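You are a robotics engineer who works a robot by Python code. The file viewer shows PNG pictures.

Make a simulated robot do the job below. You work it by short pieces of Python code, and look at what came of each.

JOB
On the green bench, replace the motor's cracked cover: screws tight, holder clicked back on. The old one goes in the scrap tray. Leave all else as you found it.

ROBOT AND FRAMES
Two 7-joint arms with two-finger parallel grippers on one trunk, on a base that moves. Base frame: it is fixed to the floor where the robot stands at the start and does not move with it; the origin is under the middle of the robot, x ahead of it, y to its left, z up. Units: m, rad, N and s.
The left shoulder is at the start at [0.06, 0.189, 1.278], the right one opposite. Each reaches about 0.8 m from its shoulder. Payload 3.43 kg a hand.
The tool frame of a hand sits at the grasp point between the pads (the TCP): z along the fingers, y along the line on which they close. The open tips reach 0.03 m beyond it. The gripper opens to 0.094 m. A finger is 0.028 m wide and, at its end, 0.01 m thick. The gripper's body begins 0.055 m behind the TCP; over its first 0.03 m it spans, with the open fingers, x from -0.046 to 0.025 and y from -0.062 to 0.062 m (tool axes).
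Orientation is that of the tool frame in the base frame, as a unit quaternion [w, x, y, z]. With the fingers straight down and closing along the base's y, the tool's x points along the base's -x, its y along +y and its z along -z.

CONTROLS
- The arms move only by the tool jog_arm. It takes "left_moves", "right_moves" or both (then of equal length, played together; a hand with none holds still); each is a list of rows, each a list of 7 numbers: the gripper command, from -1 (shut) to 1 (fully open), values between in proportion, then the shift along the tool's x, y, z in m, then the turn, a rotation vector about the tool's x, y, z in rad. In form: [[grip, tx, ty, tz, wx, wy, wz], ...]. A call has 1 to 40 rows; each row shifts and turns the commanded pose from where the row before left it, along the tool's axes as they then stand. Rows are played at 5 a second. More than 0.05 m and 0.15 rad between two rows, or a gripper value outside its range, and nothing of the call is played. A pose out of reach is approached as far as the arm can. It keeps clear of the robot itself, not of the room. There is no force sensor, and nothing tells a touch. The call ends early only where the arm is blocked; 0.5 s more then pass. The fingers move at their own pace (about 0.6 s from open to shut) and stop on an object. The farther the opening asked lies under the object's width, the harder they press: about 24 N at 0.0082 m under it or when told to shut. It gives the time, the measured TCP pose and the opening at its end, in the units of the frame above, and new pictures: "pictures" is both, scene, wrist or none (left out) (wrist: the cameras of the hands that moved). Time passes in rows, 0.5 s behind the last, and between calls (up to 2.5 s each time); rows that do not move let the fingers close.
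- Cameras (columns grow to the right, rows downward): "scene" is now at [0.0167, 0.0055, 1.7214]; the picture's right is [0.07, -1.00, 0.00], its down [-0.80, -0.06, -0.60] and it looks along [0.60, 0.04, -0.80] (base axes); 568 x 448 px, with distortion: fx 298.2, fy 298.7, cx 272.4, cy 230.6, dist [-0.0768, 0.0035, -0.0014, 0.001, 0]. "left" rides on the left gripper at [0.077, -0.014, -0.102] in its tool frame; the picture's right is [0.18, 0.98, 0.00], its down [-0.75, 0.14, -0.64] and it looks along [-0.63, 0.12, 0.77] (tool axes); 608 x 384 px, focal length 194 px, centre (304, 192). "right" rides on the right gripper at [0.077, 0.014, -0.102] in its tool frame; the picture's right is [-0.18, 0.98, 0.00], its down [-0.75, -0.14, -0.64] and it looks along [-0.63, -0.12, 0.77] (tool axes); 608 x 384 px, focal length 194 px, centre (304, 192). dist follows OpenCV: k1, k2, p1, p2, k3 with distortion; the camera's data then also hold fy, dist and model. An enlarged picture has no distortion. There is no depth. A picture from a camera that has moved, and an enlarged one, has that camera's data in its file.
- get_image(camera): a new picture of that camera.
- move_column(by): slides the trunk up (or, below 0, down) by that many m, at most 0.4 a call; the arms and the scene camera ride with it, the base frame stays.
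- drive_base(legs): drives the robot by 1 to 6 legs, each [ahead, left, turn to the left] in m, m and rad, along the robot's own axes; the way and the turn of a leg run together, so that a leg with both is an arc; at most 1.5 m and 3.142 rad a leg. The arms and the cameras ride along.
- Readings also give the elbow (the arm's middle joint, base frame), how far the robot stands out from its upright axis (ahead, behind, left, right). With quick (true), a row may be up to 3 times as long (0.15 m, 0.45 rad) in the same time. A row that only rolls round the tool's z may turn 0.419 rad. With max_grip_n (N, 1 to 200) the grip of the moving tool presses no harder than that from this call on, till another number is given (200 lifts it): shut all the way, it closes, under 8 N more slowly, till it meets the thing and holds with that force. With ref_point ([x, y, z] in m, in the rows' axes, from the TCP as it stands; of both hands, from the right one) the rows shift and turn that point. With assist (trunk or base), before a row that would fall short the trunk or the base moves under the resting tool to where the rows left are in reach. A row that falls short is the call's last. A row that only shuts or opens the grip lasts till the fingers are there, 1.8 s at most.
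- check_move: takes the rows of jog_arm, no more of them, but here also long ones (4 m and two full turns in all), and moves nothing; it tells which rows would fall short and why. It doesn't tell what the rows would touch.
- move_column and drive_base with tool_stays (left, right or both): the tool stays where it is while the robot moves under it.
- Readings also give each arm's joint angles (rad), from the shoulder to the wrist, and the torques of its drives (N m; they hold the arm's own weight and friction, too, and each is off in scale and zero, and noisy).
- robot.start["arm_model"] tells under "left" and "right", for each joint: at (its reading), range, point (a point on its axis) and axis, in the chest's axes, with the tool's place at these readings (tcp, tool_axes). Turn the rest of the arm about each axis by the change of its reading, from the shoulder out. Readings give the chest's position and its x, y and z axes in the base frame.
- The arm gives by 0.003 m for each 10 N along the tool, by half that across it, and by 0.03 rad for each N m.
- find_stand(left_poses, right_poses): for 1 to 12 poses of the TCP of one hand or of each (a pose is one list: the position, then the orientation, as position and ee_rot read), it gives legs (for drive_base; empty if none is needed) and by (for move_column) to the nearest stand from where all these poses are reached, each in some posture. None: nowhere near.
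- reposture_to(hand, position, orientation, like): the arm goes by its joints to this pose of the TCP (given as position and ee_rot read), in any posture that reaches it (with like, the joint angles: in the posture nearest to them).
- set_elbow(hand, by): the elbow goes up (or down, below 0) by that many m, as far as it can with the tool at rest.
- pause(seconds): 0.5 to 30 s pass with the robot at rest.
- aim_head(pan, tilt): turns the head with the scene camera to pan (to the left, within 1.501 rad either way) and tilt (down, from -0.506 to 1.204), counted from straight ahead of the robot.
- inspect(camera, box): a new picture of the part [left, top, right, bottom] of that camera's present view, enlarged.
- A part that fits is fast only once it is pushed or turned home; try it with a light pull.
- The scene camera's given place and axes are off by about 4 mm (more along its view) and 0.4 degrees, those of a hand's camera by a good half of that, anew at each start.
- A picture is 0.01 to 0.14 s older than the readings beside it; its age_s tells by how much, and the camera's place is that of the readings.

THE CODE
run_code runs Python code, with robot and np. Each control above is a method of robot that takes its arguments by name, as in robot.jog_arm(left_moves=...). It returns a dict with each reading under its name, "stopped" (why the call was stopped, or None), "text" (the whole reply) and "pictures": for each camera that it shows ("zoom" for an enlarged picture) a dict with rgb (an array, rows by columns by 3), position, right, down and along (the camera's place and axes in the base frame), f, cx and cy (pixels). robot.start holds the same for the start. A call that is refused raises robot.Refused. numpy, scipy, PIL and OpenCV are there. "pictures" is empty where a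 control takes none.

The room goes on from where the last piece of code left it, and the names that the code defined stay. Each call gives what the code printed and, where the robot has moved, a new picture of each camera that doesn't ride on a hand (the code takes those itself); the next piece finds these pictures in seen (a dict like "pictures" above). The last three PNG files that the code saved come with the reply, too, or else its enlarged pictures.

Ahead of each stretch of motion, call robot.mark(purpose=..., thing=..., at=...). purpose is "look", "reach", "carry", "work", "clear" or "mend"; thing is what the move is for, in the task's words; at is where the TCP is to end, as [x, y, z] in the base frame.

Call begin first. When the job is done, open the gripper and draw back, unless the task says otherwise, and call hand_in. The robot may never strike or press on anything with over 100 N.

Request:
begin()

```text
The code runs in /workdir/runs/start0.
t: 0.0
left_position: [0.4131, 0.2268, 1.0944]
left_ee_rot: [-0.002, 0.0, 1.0, 0.0]
left_width: 0.0943
left_joint angles: [0.105, 0.386, 0.346, 1.901, 0.0, 0.51, -0.105]
left_joint torques: [-0.66, -15.67, -6.32, -2.81, -0.14, 0.21, -0.11]
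left_elbow: [0.251, 0.2085, 1.5201]
right_position: [0.3278, -0.1248, 1.157]
right_ee_rot: [-0.001, 0.001, 1.0, 0.0]
right_width: 0.0941
right_joint angles: [-0.236, 0.075, 0.283, 2.224, 0.0, 0.56, 0.236]
right_joint torques: [0.16, -7.93, -7.12, -3.44, -0.04, 0.05, 0.01]
right_elbow: [0.1565, -0.161, 1.5723]
trunk travel left (down, up): [-0.85, 0.14]
robot x, y, heading: [0.0023, 0.0009, -0.0]
stands out: [0.459, 0.23, 0.288, 0.267]
chest position: [0.0009, 0.0005, 1.2773]
chest axes: [[1.0, 0.0, -0.0013], [0.0, 1.0, -0.0003], [0.0013, 0.0003, 1.0]]
head pan, tilt: [0.068, 0.927]
at 0 s; pictures: scene
```

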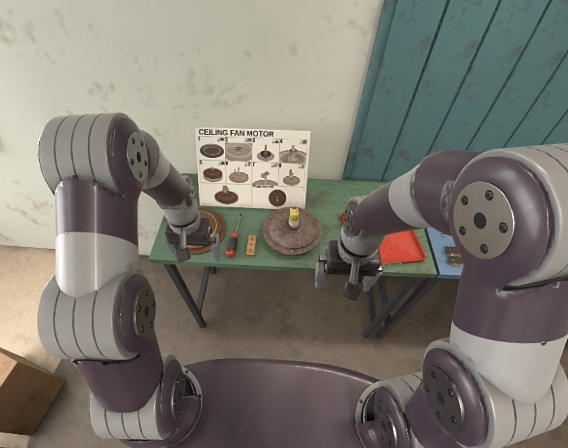

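```python
print(robot.start.keys())
print(robot.start['arm_model'])
from PIL import Image
def save(p,name,s=1):
    im=Image.fromarray(p['rgb'])
    if s!=1: im=im.resize((int(im.width*s),int(im.height*s)),Image.LANCZOS)
    im.save(name)
r=robot.inspect(camera='scene',box=[190,120,320,215]); p=r['pictures']['zoom']; print({k:v for k,v in p.items() if k!='rgb'},p['rgb'].shape); save(p,'a.png')
r=robot.inspect(camera='scene',box=[170,190,330,275]); p=r['pictures']['zoom']; save(p,'b.png')
r=robot.inspect(camera='scene',box=[320,170,480,290]); p=r['pictures']['zoom']; save(p,'c.png')
```

```text
dict_keys(['stopped', 'text', 't', 'left_position', 'left_ee_rot', 'left_width', 'left_joint angles', 'left_joint torques', 'left_elbow', 'right_position', 'right_ee_rot', 'right_width', 'right_joint angles', 'right_joint torques', 'right_elbow', 'trunk travel left (down, up)', 'robot x, y, heading', 'stands out', 'chest position', 'chest axes', 'head pan, tilt', 'pictures', 'arm_model'])
{'left': {'at': [0.10542, 0.38607, 0.34575, 1.90066, 0.0, 0.50876, -0.10542], 'range': [[-2.25147, 2.25147], [-0.31416, 2.70526], [-0.45379, 1.65806], [0.03491, 2.56563], [-2.86234, 2.86234], [-2.00713, 0.95993], [-3.00197, 3.00197]], 'point': [[0.0585, 0.1885, -0.0995], [0.0584, 0.1885, 0.0005], [0.1176, 0.1947, 0.1477], [0.2487, 0.2086, 0.2428], [0.3208, 0.2162, 0.1842], [0.4102, 0.2257, 0.0237], [0.4103, 0.2257, -0.0463]], 'axis': [[-0.0013, -0.0003, 1.0], [-0.1053, 0.9944, 0.0001], [-0.1053, 0.9944, 0.0001], [-0.1053, 0.9944, 0.0001], [-0.4858, -0.0515, 0.8726], [-0.1052, 0.9944, 0.0002], [-0.0015, -0.0003, 1.0]], 'slides': [False, False, False, False, False, False, False], 'tcp': [0.4105, 0.2258, -0.1813], 'tool_axes': [[-1.0, 0.0, -0.0015], [0.0, 1.0, 0.0003], [0.0015, 0.0003, -1.0]]}, 'right':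 {'at': [-0.23544, 0.07557, 0.28222, 2.2239, -0.00017, 0.55955, 0.23527], 'range': [[-2.25147, 2.25147], [-0.31416, 2.70526], [-0.45379, 1.65806], [0.03491, 2.56563], [-2.86234, 2.86234], [-2.00713, 0.95993], [-3.00197, 3.00197]], 'point': [[0.0585, -0.1892, -0.0996], [0.0584, -0.1892, 0.0004], [0.0698, -0.1864, 0.1587], [0.1553, -0.1659, 0.2954], [0.2287, -0.1483, 0.2406], [0.3238, -0.1255, 0.0849], [0.324, -0.1255, 0.0149]], 'axis': [[0.0013, 0.0003, -1.0], [-0.2332, 0.9724, 0.0], [-0.2332, 0.9724, 0.0], [-0.2332, 0.9724, 0.0], [0.5175, 0.1241, -0.8466], [-0.2334, 0.9724, -0.0001], [0.0016, 0.0003, -1.0]], 'slides': [False, False, False, False, False, False, False], 'tcp': [0.3242, -0.1255, -0.1201], 'tool_axes': [[-1.0, -0.0002, -0.0016], [-0.0002, 1.0, 0.0003], [0.0016, 0.0003, -1.0]]}}
{'position': array([0.0167, 0.0055, 1.7214]), 'right': array([ 6.850e-02, -9.977e-01,  2.000e-04]), 'down': array([-0.7989, -0.055 , -0.5989]), 'along': array([ 0.5975,  0.0409, -0.8008]), 'f': 1284.3, 'cx': 361.0, 'cy': 498.3, 'age_s': 0.035} (447, 568, 3)
at 0 s; pictures: a.png, b.png, c.png
```

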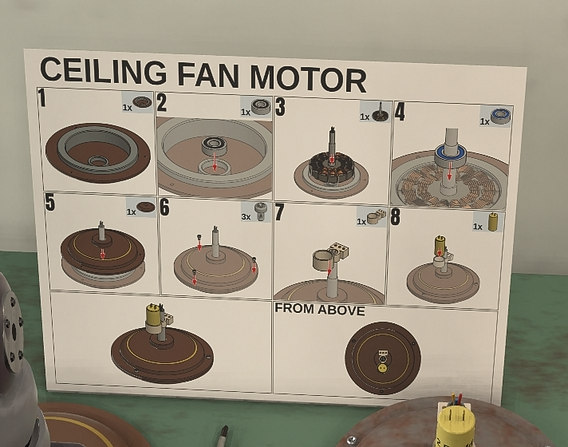

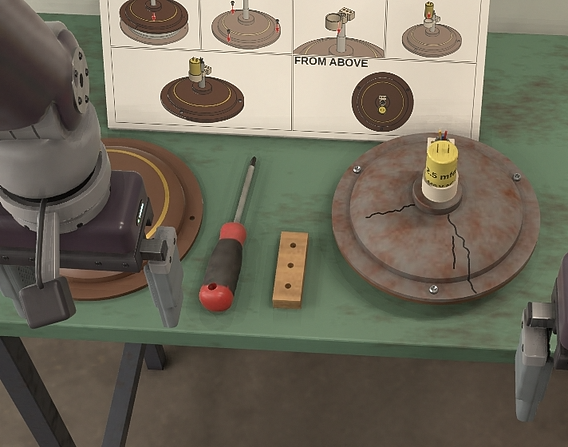

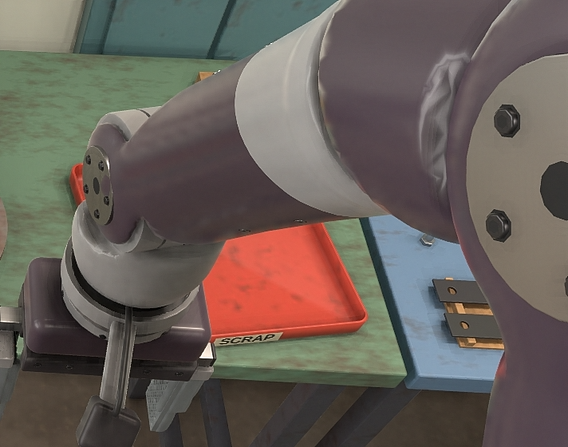

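```python
def zoom(cam,box,name,s=1.5):
    r=robot.inspect(camera=cam,box=box); p=r['pictures']['zoom']; save(p,name,s); return p
z1=zoom('scene',[250,135,312,188],'a.png',2)
z2=zoom('scene',[196,160,258,212],'b.png',2)
z3=zoom('scene',[258,198,326,260],'c.png',2)
```

```text
at 0 s; pictures: a.png, b.png, c.png
```

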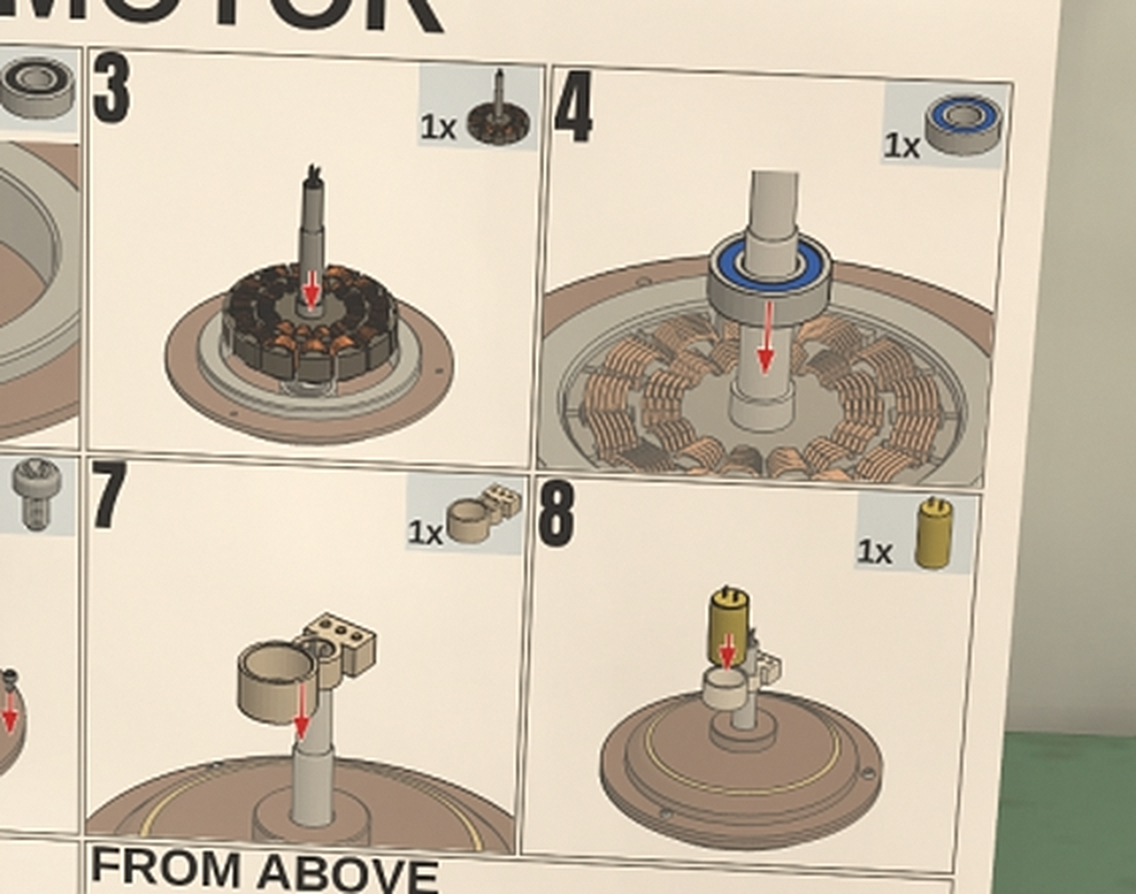

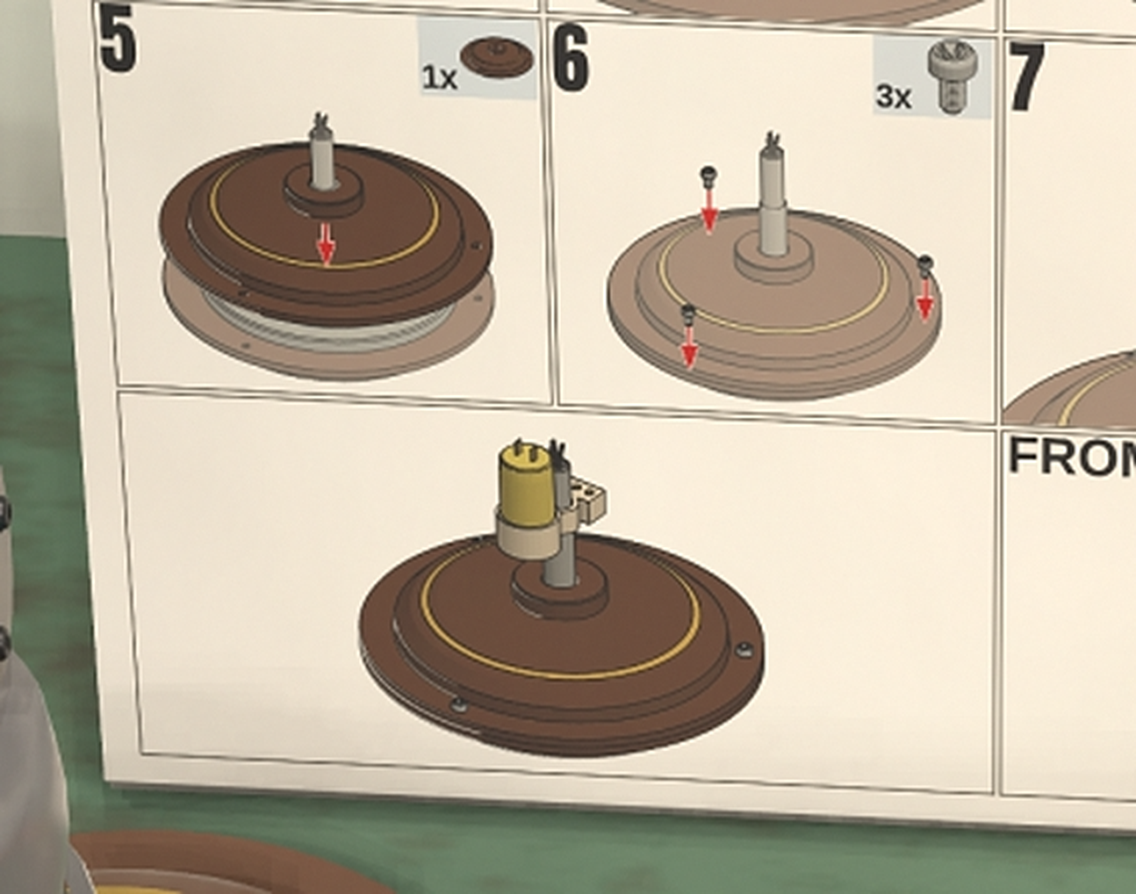

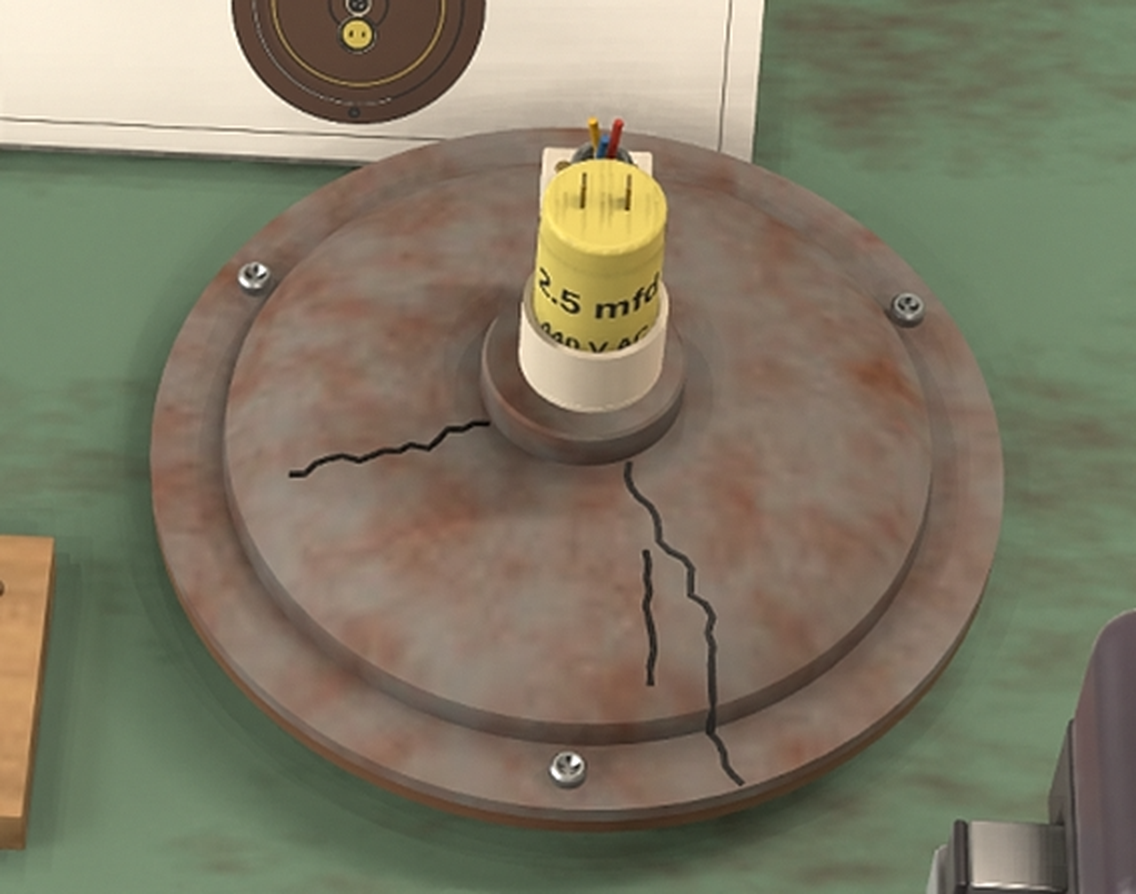

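```python
L=robot.get_image(camera='left')['pictures']['left']; save(L,'a.png',2)
R=robot.get_image(camera='right')['pictures']['right']; save(R,'b.png',2)
S0=robot.get_image(camera='scene')['pictures']['scene']; save(S0,'c.png',2)
for p in (L,R,S0): print({k:v for k,v in p.items() if k!='rgb'})
```

```text
{'position': array([0.3368, 0.212 , 1.1979]), 'right': array([-1.855e-01,  9.826e-01, -1.000e-04]), 'down': array([0.7541, 0.1424, 0.6411]), 'along': array([ 0.63  ,  0.1188, -0.7674]), 'f': 193.9, 'cx': 304.0, 'cy': 192.0, 'age_s': 0.036}
{'position': array([ 0.2503, -0.1111,  1.2583]), 'right': array([ 1.834e-01,  9.830e-01, -4.000e-04]), 'down': array([ 0.7541, -0.1404,  0.6415]), 'along': array([ 0.6306, -0.1179, -0.7671]), 'f': 193.9, 'cx': 304.0, 'cy': 192.0, 'age_s': 0.039}
{'position': array([0.0167, 0.0055, 1.7214]), 'right': array([ 6.850e-02, -9.977e-01,  2.000e-04]), 'down': array([-0.7989, -0.055 , -0.5989]), 'along': array([ 0.5975,  0.0409, -0.8008]), 'f': 298.2, 'cx': 272.4, 'cy': 230.6, 'fy': 298.7, 'dist': array([-0.0768,  0.0035, -0.0014,  0.001 ,  0.    ]), 'model': 'radial', 'age_s': 0.035}
at 0 s; pictures: a.png, b.png, c.png
```

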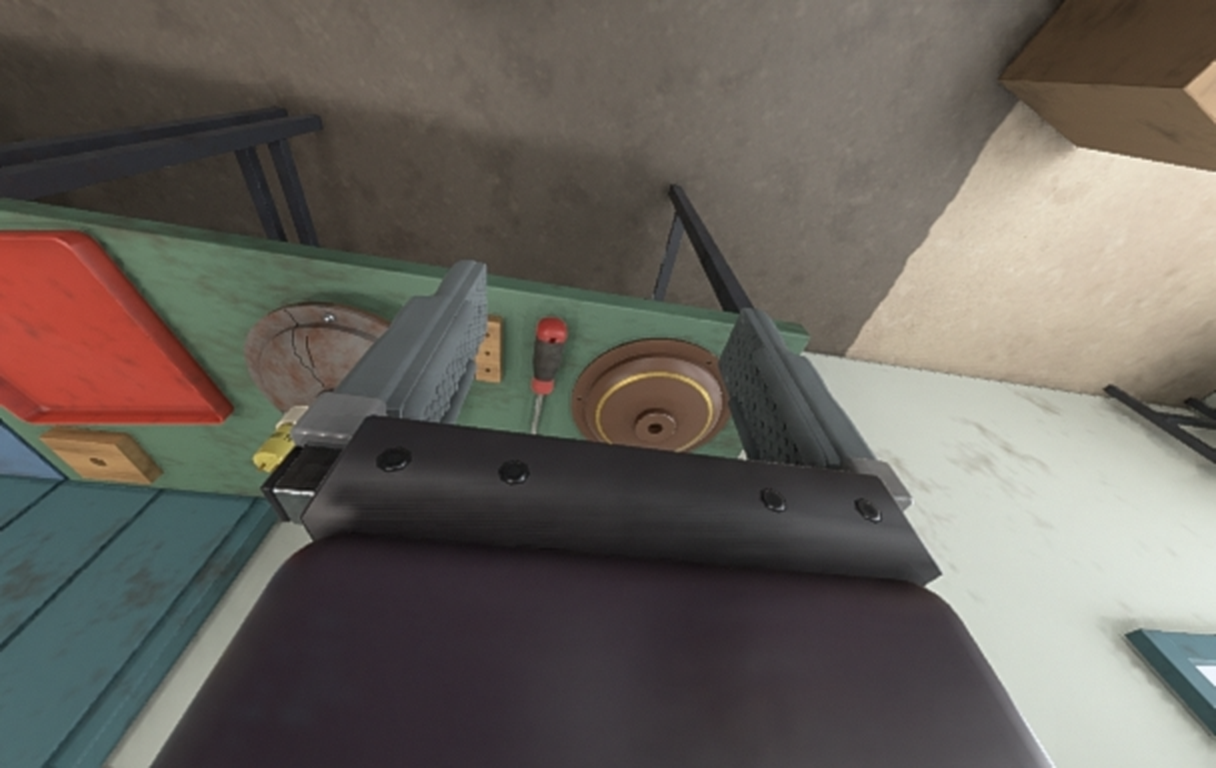

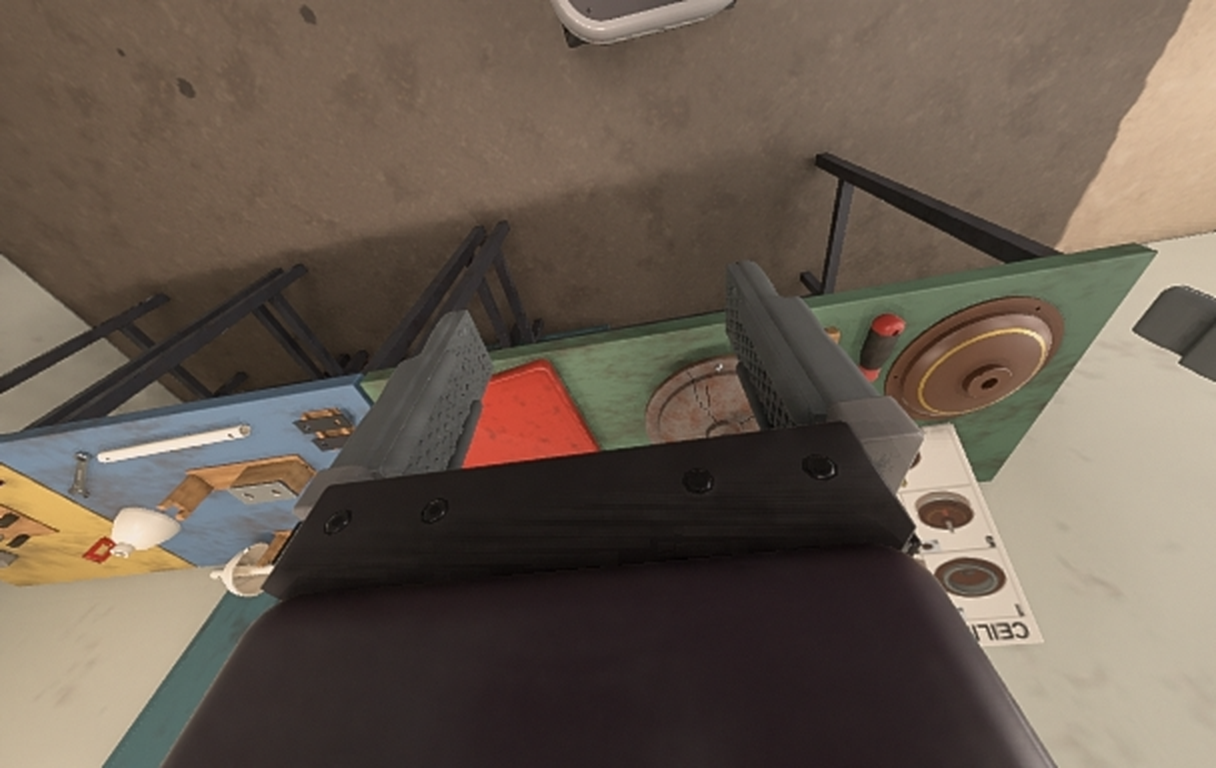

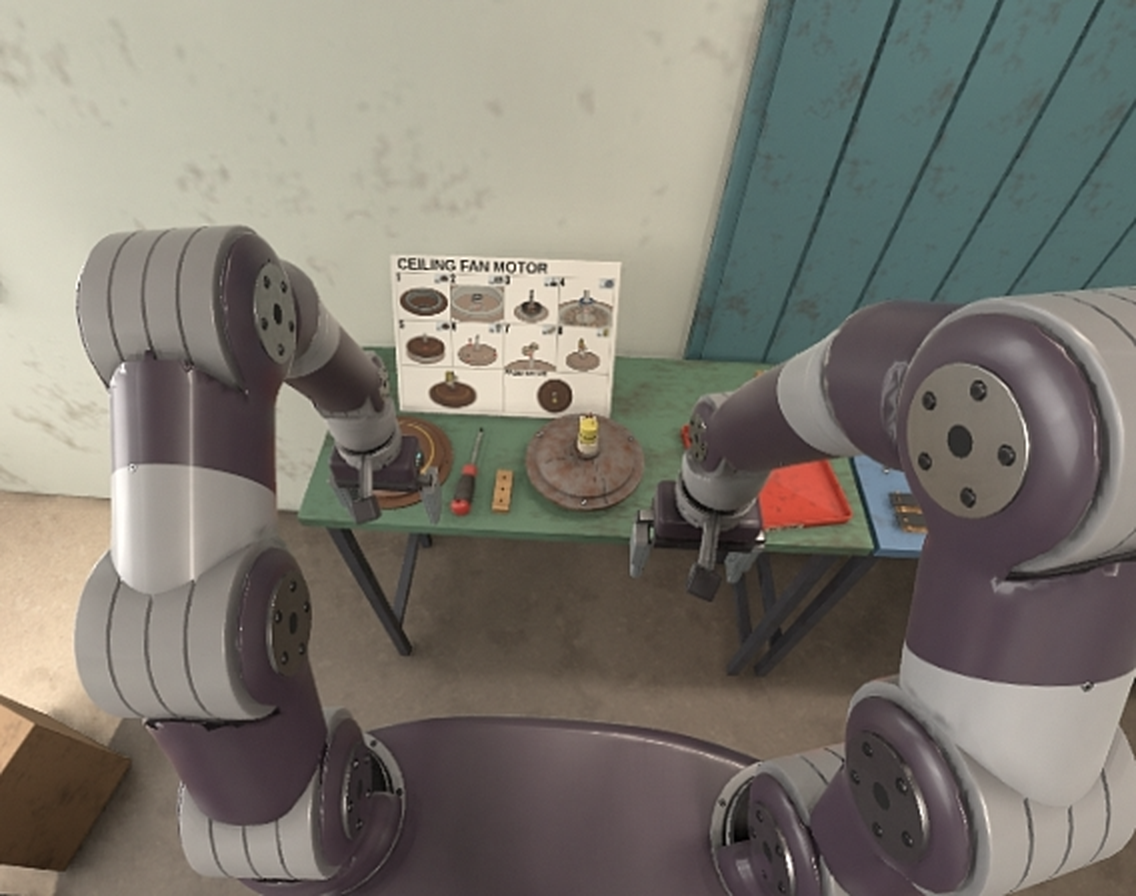

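```python
zl1=zoom('left',[10,195,100,255],'a.png',2)
zl2=zoom('left',[230,145,380,235],'b.png',2)
zl3=zoom('left',[110,140,210,250],'c.png',2)
print(zl1['rgb'].shape)
```

```text
(384, 608, 3)
at 0 s; pictures: a.png, b.png, c.png
```

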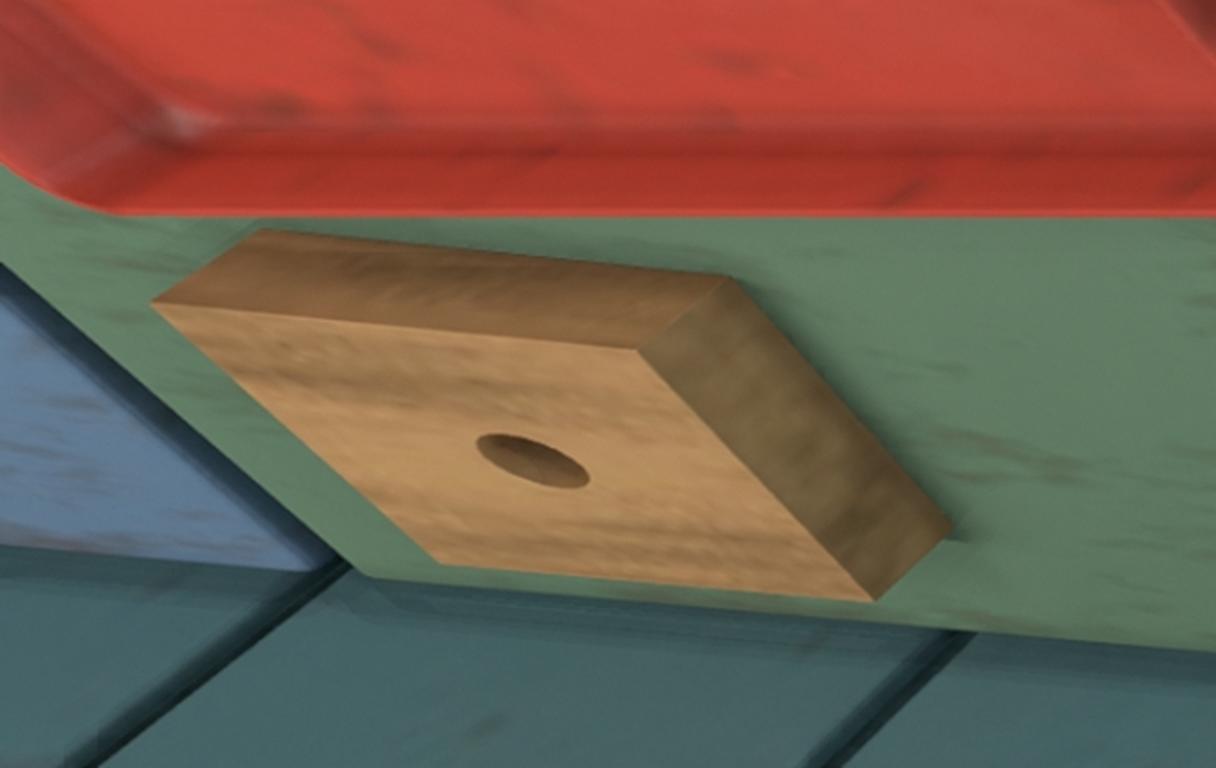

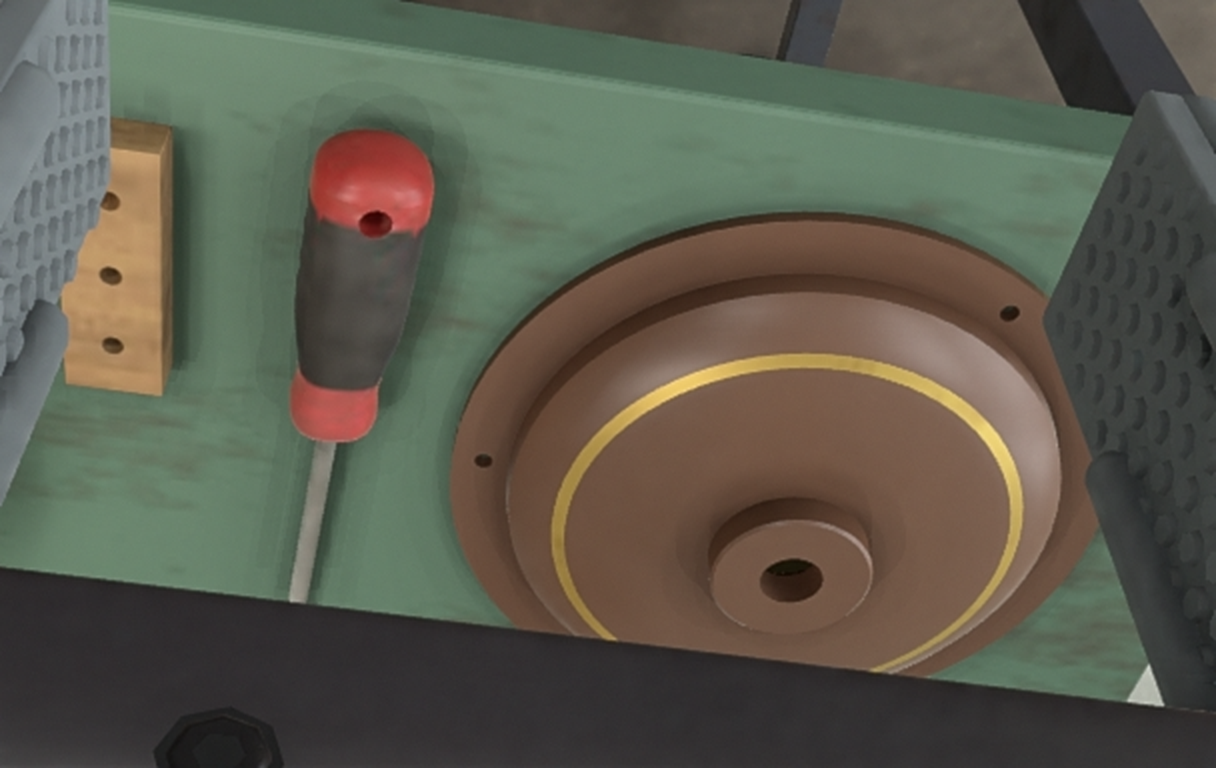

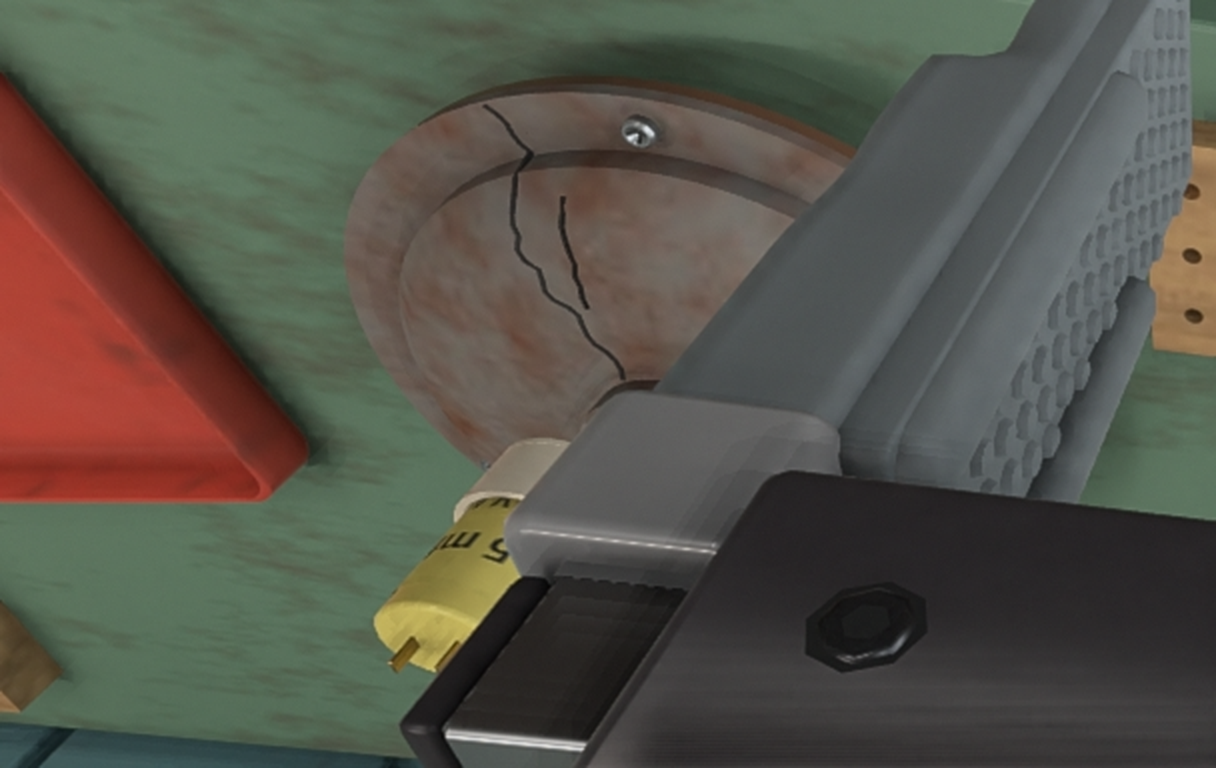

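```python
import cv2
from scipy.spatial.transform import Rotation as Rot
np.set_printoptions(precision=4,suppress=True,linewidth=160)
def ray(p,u,v,s=1):
    # pixel coordinates in a picture saved with scale s
    u=(u+0.5)/s-0.5 if s!=1 else u; v=(v+0.5)/s-0.5 if s!=1 else v
    if 'dist' in p:
        K=np.array([[p['f'],0,p['cx']],[0,p['fy'],p['cy']],[0,0,1]])
        x,y=cv2.undistortPoints(np.array([[[u,v]]],float),K,np.array(p['dist']))[0,0]
    else: x,y=(u-p['cx'])/p['f'],(v-p['cy'])/p['f']
    d=x*np.array(p['right'])+y*np.array(p['down'])+np.array(p['along'])
    return np.array(p['position']),d/np.linalg.norm(d)
def onz(p,u,v,z,s=1):
    o,d=ray(p,u,v,s); return o+d*(z-o[2])/d[2]
def tri(rays):
    A=np.zeros((3,3));b=np.zeros(3)
    for o,d in rays:
        M=np.eye(3)-np.outer(d,d);A+=M;b+=M@o
    x=np.linalg.solve(A,b)
    return x,np.array([np.linalg.norm(np.cross(x-o,d)) for o,d in rays])
def proj(p,X,s=1):
    X=np.atleast_2d(X)-np.array(p['position'])
    M=np.linalg.inv(np.array([p['right'],p['down'],p['along']]).T)
    c=X@M.T; x=c[:,0]/c[:,2]; y=c[:,1]/c[:,2]
    if 'dist' in p:
        k1,k2,p1,p2,k3=p['dist']; r2=x*x+y*y; k=1+k1*r2+k2*r2*r2
        x,y=x*k+2*p1*x*y+p2*(r2+2*x*x), y*k+p1*(r2+2*y*y)+2*p2*x*y
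    u=p['f']*x+p['cx']; v=p.get('fy',p['f'])*y+p['cy']
    return np.stack([(u+0.5)*s-0.5,(v+0.5)*s-0.5],1)
zs1=zoom('scene',[200,205,268,262],'a.png',2)
zr1=zoom('right',[405,140,540,220],'b.png',2)
zr2=zoom('right',[315,170,395,225],'c.png',2)
```

```text
at 0 s; pictures: a.png, b.png, c.png
```

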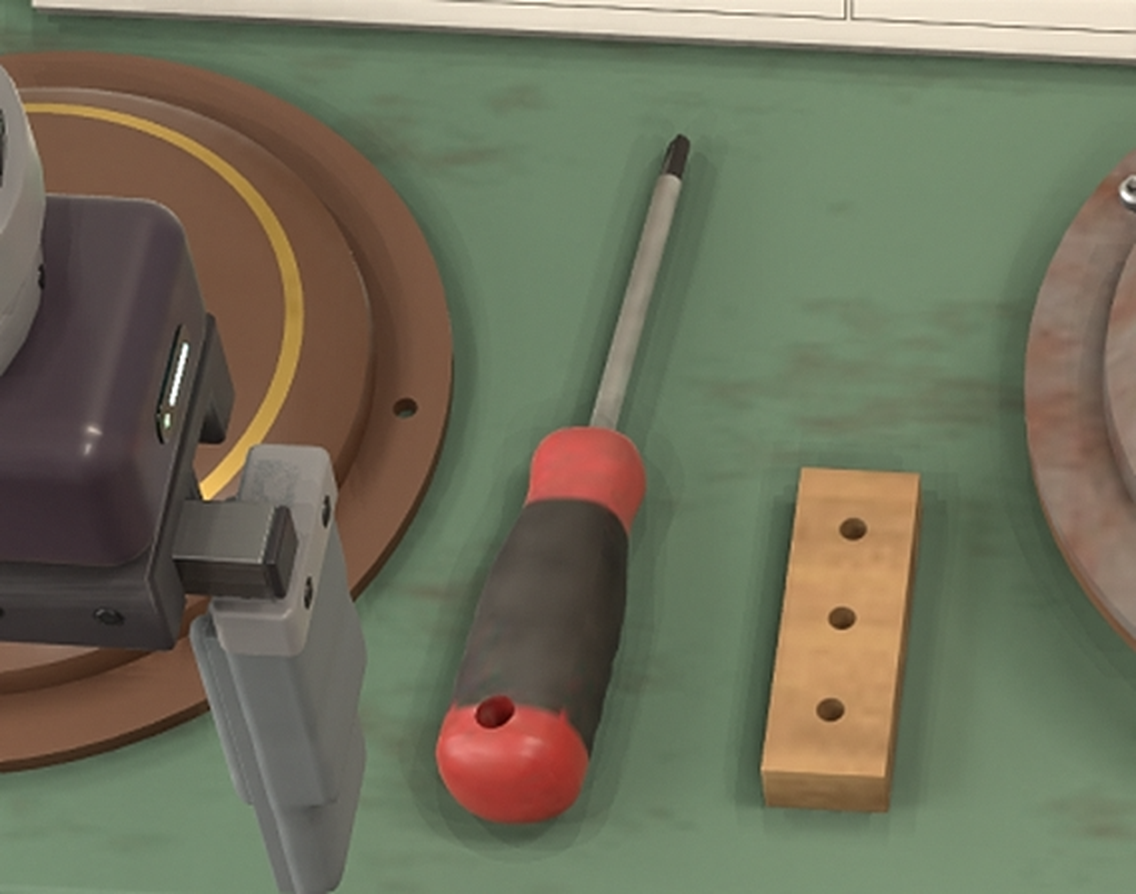

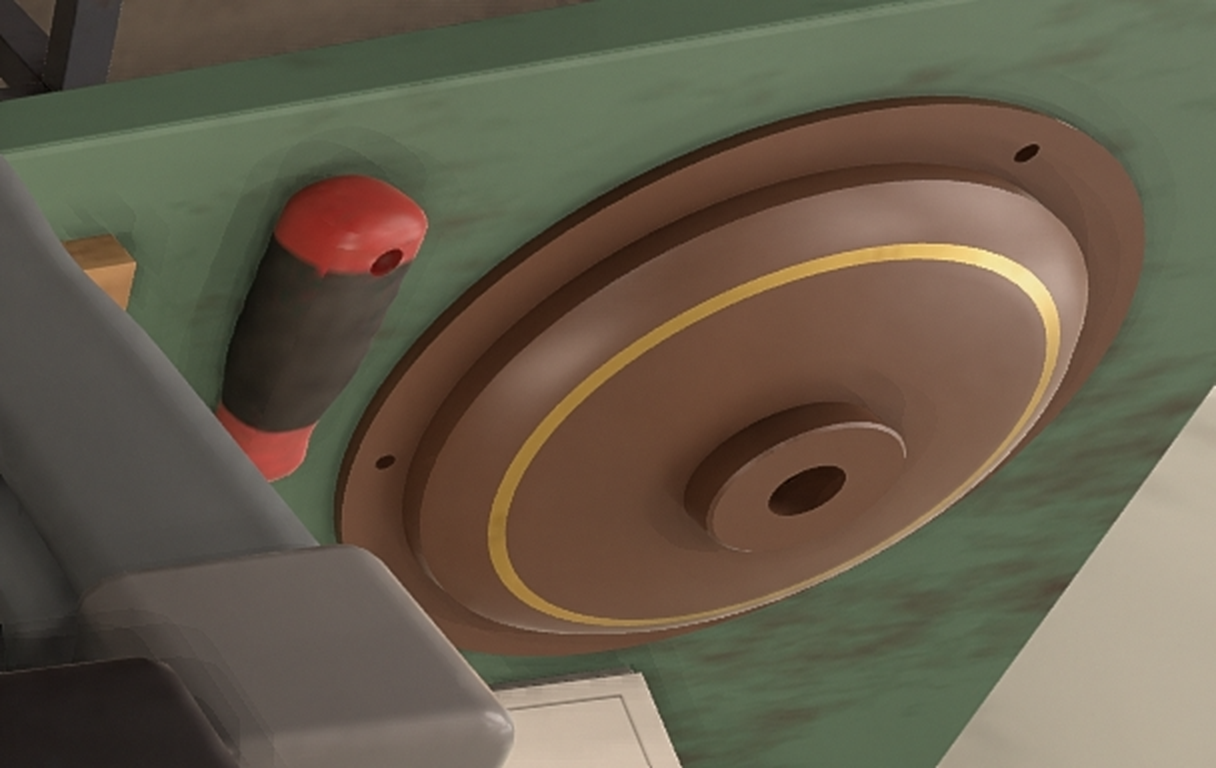

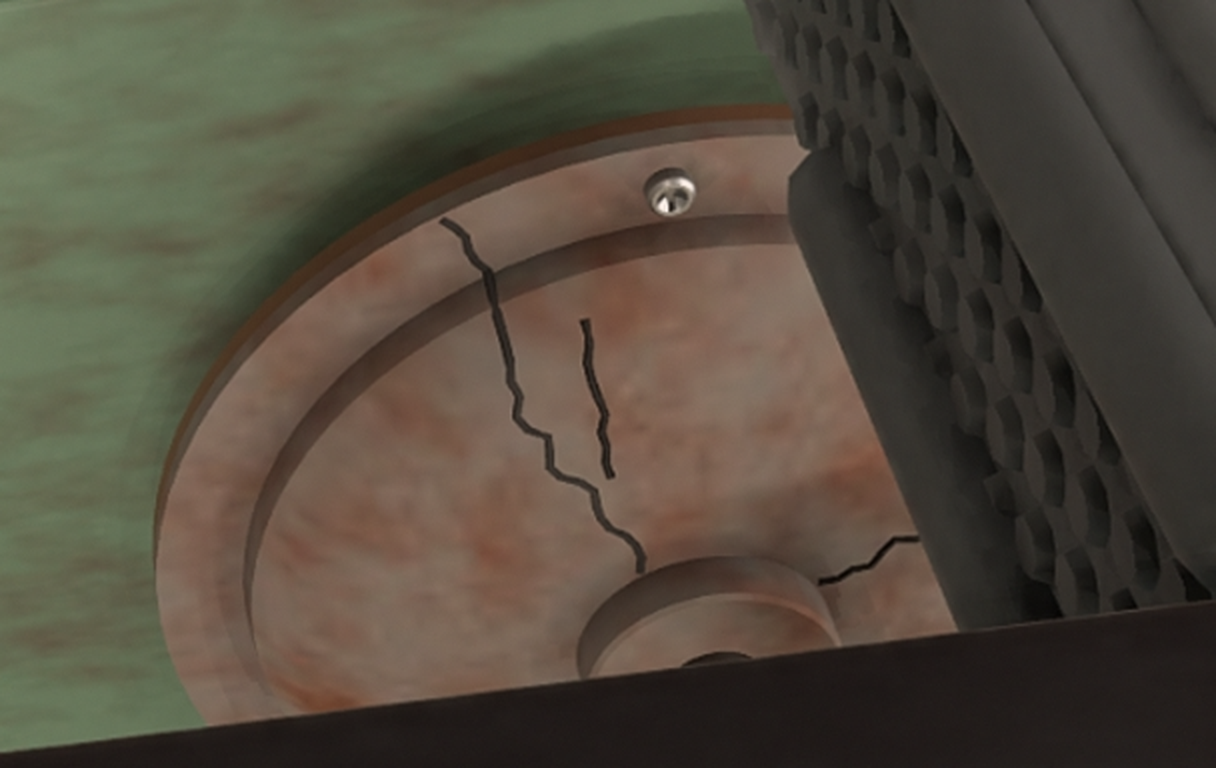

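```python
T=lambda *a: tri([ray(p,u,v,2) for p,u,v in a])
print('screw near',T((z3,567,765),(zl3,638,133),(zr2,671,197)))
print('crack end',T((z3,742,783),(zl3,486,105),(zr2,443,219)))
print('crack2 a',T((z3,651,685),(zl3,563,197),(zr2,585,320)))
print('crack2 b',T((z3,646,550),(zl3,586,309),(zr2,611,478)))
print('crack top',T((z3,629,463),(zl3,624,378),(zr2,641,572)))
print('new hole1',T((zs1,405,407),(zl2,484,461),(zr1,385,462)))
print('new hole2',T((zl2,1010,313),(zr1,1026,153)))
print('new hub',T((zl2,791,580),(zr1,807,490)))
print('drv hole',T((zs1,494,712),(zl2,375,223),(zr1,387,262)))
print('blk corner top',T((zs1,762,770),(zl2,161,154),(zr1,135,262)))
print('blk corner bot',T((zs1,765,806),(zl2,172,126),(zr1,114,236)))
print('blk h1',T((zs1,830,709),(zl2,109,201)))
print('blk h2',T((zs1,841,618),(zl2,110,275)))
print('blk h3',T((zs1,852,528),(zl2,112,345)))
```

```text
screw near (array([ 0.5802, -0.0247,  0.8578]), array([0.0023, 0.0025, 0.0011]))
crack end (array([ 0.5801, -0.0666,  0.855 ]), array([0.0025, 0.0029, 0.0011]))
crack2 a (array([ 0.5974, -0.0433,  0.8694]), array([0.0026, 0.003 , 0.001 ]))
crack2 b (array([ 0.6301, -0.0408,  0.8792]), array([0.0026, 0.0031, 0.0012]))
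crack top (array([ 0.6548, -0.0359,  0.8812]), array([0.0026, 0.003 , 0.001 ]))
new hole1 (array([0.6797, 0.2379, 0.8157]), array([0.0016, 0.0024, 0.0009]))
new hole2 (array([0.5946, 0.3879, 0.8127]), array([0.0008, 0.0008]))
new hub (array([0.6806, 0.3384, 0.8518]), array([0.0014, 0.0014]))
drv hole (array([0.5759, 0.196 , 0.8433]), array([0.0012, 0.0017, 0.0005]))
blk corner top (array([0.5752, 0.1363, 0.8271]), array([0.0015, 0.002 , 0.0005]))
blk corner bot (array([0.5746, 0.1364, 0.8132]), array([0.0019, 0.002 , 0.0003]))
blk h1 (array([0.5903, 0.1229, 0.8313]), array([0.0019, 0.0019]))
blk h2 (array([0.6143, 0.1231, 0.8329]), array([0.0019, 0.0019]))
blk h3 (array([0.6392, 0.1235, 0.8335]), array([0.0019, 0.0019]))
at 0 s; pictures: none, as the robot has not moved
```

```python
zb=0.8125
r=robot.get_image(camera='scene'); print({k:v for k,v in r.items() if k!='pictures'})
for n,(u,v) in dict(FL=(300,516),FR=(873,548),BL=(368,347),BR2=(760,362),chartBL=(400,413),chartBR=(612,420),trayFR=(850,520),trayBR=(826,462),trayBL=(684,430)).items(): print(n,onz(S0,u,v,zb,2))
for n,(u,v) in dict(legL=(404,653),legR=(735,672),legR2=(762,673),legLB=(428,545)).items(): print(n,onz(S0,u,v,0,2))
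print('base front',onz(R,600,42,0.2,2),onz(R,730,5,0.2,2),onz(R,600,42,0.1,2))
print('edge L',onz(zl2,110,12,zb,2),onz(zl2,1100,160,zb,2),'edge R',onz(zr1,5,157,zb,2),onz(zr1,1000,12,zb,2))
for n,(u,v) in dict(s1=(567,765),s2=(254,273),s3=(907,304)).items(): print(n,onz(z3,u,v,0.8578,2))
print('tray L',[onz(L,u,v,zb+0.02,2) for u,v in [(85,232),(232,415),(28,423)]])
print('block',[onz(zl1,u,v,zb,2) for u,v in [(262,229),(730,276),(955,530)]],[onz(zl1,u,v,zb+0.03,2) for u,v in [(152,301),(638,350),(876,601),(476,440),(589,480)]])
print('drv',onz(zs1,682,135,zb+0.012,2),onz(zs1,603,428,zb+0.014,2),onz(zs1,510,790,zb+0.017,2))
print('chart top',[onz(S0,u,v,z,2) for u,v,z in [(390,256,1.05),(621,262,1.05)]])
print('cap top',T((z3,584,173),(zl3,452,680)),T((z3,629,176),(zl3,392,668)))
```

```text
{'stopped': None, 'text': 'taken', 'taken': ''}
FL [0.5421 0.4859 0.8125]
FR [ 0.5452 -0.5351  0.8125]
BL [0.9878 0.4716 0.8125]
BR2 [ 1.     -0.4008  0.8125]
chartBL [0.7978 0.3559 0.8125]
chartBR [ 0.8083 -0.0746  0.8125]
trayFR [ 0.601  -0.5065  0.8125]
trayBR [ 0.7309 -0.4895  0.8125]
trayBL [ 0.7921 -0.2179  0.8125]
legL [0.5725 0.4601 0.    ]
legR [ 0.5811 -0.506   0.    ]
legR2 [ 0.582  -0.5848  0.    ]
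legLB [0.9347 0.454  0.    ]
base front [ 0.219  -0.1234  0.2   ] [0.2124 0.1373 0.2   ] [ 0.2161 -0.1245  0.1   ]
edge L [0.5455 0.1192 0.8125] [0.5397 0.3942 0.8125] edge R [0.5415 0.1009 0.8125] [0.5448 0.3588 0.8125]
s1 [ 0.5779 -0.0235  0.8578]
s2 [0.7244 0.0622 0.8578]
s3 [ 0.7257 -0.1071  0.8578]
tray L [array([ 0.5461, -0.241 ,  0.8325]), array([ 0.7799, -0.208 ,  0.8325]), array([ 0.8471, -0.4828,  0.8325])]
block [array([ 0.8749, -0.4859,  0.8125]), array([ 0.8728, -0.3926,  0.8125]), array([ 0.9669, -0.3922,  0.8125])] [array([ 0.8624, -0.4698,  0.8425]), array([ 0.8609, -0.3787,  0.8425]), array([ 0.9518, -0.3782,  0.8425]), array([ 0.9016, -0.4326,  0.8425]), array([ 0.9129, -0.4167,  0.8425])]
drv [0.7606 0.1798 0.8245] [0.667  0.1863 0.8265] [0.5628 0.1922 0.8295]
chart top [array([0.9903, 0.3728, 1.05  ]), array([ 0.9982, -0.0709,  1.05  ])]
cap top (array([ 0.6517, -0.0167,  0.9929]), array([0.0035, 0.0035])) (array([ 0.6484, -0.0272,  0.9948]), array([0.0022, 0.0022]))
at 0 s; pictures: none, as the robot has not moved
```

```python
print({k:v for k,v in robot.start.items() if k not in('pictures','arm_model','text')})
AM=robot.start['arm_model']
def q2R(q): return Rot.from_quat([q[1],q[2],q[3],q[0]]).as_matrix()
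def R2q(R):
    x,y,z,w=Rot.from_matrix(R).as_quat(); return [w,x,y,z]
def rv(v): return Rot.from_rotvec(np.array(v,float)).as_matrix()
def Rz(a): return rv([0,0,a])
def Ry(a): return rv([0,a,0])
def Rx(a): return rv([a,0,0])
DOWN=np.diag([-1.,1,-1])
def fk(h,q,pts=False):
    m=AM[h]; R=np.eye(3); t=np.zeros(3); P=[]
    for i in range(7):
        a=np.array(m['axis'][i]);a/=np.linalg.norm(a); p=np.array(m['point'][i])
        P.append(R@p+t)
        Ri=rv(a*(q[i]-m['at'][i])); t=t+R@(p-Ri@p); R=R@Ri
    o=(R@np.array(m['tcp'])+t, R@np.array(m['tool_axes']).T)
    return (o+(np.array(P),)) if pts else o
from scipy.optimize import least_squares
def ik(h,p,R,q0,chest):
    rg=np.array(AM[h]['range']); q0=np.clip(q0,rg[:,0]+.02,rg[:,1]-.02)
    def f(q):
        a,b=fk(h,q); return np.r_[(a+chest-p)*10,Rot.from_matrix(b@R.T).as_rotvec()*3,0.01*(q-q0)]
    s=least_squares(f,q0,bounds=(rg[:,0]+.01,rg[:,1]-.01)); return s.x,np.linalg.norm(f(s.x)[:6])
HOR=np.array([[0,0,1],[0,-1,0],[1,0,0.]])  # columns: x up, y -> -y, z ahead
HOR2=Ry(-np.pi/2)@DOWN
print(HOR2)
for bx in (0,0.1,0.2,0.25):
  for cz in (1.277,1.18):
    q,e=ik('left',np.array([0.592,0.19,0.829]),HOR2,np.array(AM['left']['at']),np.array([bx,0,cz])); print(bx,cz,q,round(e,4))
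print(robot.find_stand(left_poses=[[0.592,0.19,0.829]+R2q(HOR2)]))
```

```text
{'stopped': None, 't': 0.0, 'left_position': [0.4131, 0.2268, 1.0944], 'left_ee_rot': [-0.002, 0.0, 1.0, 0.0], 'left_width': 0.0943, 'left_joint angles': [0.105, 0.386, 0.346, 1.901, 0.0, 0.51, -0.105], 'left_joint torques': [-0.66, -15.67, -6.32, -2.81, -0.14, 0.21, -0.11], 'left_elbow': [0.251, 0.2085, 1.5201], 'right_position': [0.3278, -0.1248, 1.157], 'right_ee_rot': [-0.001, 0.001, 1.0, 0.0], 'right_width': 0.0941, 'right_joint angles': [-0.236, 0.075, 0.283, 2.224, 0.0, 0.56, 0.236], 'right_joint torques': [0.16, -7.93, -7.12, -3.44, -0.04, 0.05, 0.01], 'right_elbow': [0.1565, -0.161, 1.5723], 'trunk travel left (down, up)': [-0.85, 0.14], 'robot x, y, heading': [0.0023, 0.0009, -0.0], 'stands out': [0.459, 0.23, 0.288, 0.267], 'chest position': [0.0009, 0.0005, 1.2773], 'chest axes': [[1.0, 0.0, -0.0013], [0.0, 1.0, -0.0003], [0.0013, 0.0003, 1.0]], 'head pan, tilt': [0.068, 0.927]}
[[-0.  0.  1.]
 [ 0.  1.  0.]
 [-1.  0. -0.]]
0 1.277 [ 0.0042  1.9704  0.2745  0.729  -0.0042 -1.4019  0.001 ] 0.0002
0 1.18 [ 0.0043  1.4474  0.5898  1.0685 -0.0042 -1.5337  0.0004] 0.0001
0.1 1.277 [ 0.0061  1.8046  0.5825  0.9181 -0.0061 -1.7333 -0.0008] 0.0001
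0.1 1.18 [ 0.0062  1.314   0.8856  1.1922 -0.0063 -1.8198 -0.0013] 0.0001
0.2 1.277 [ 0.0109  1.7902  0.8015  0.9764 -0.0119 -1.996  -0.0047] 0.0001
0.2 1.18 [ 0.0111  1.1881  1.3499  1.0311 -0.0121 -1.9971 -0.0048] 0.0002
0.25 1.277 [ 0.018   1.7326  1.1815  0.6551 -0.0196 -1.9971 -0.008 ] 0.0002
0.25 1.18 [ 0.0243  1.1283  1.6481  0.8053 -0.0278 -1.9971 -0.0116] 0.0748
{'stopped': None, 'text': 'legs: []\nby: -0.1', 'legs': [], 'by': -0.1, 'pictures': {}}
at 0 s; pictures: scene
```

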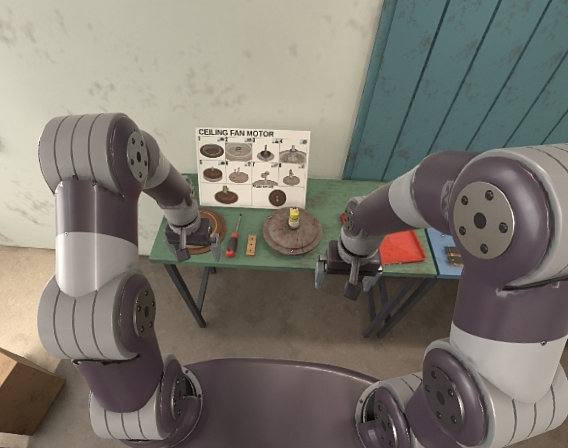

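```python
zf1=zoom('left',[170,120,290,220],'a.png',2)
zf2=zoom('left',[330,140,450,240],'b.png',2)
zf3=zoom('scene',[305,240,395,305],'c.png',2)
```

```text
at 0 s; pictures: a.png, b.png, c.png
```

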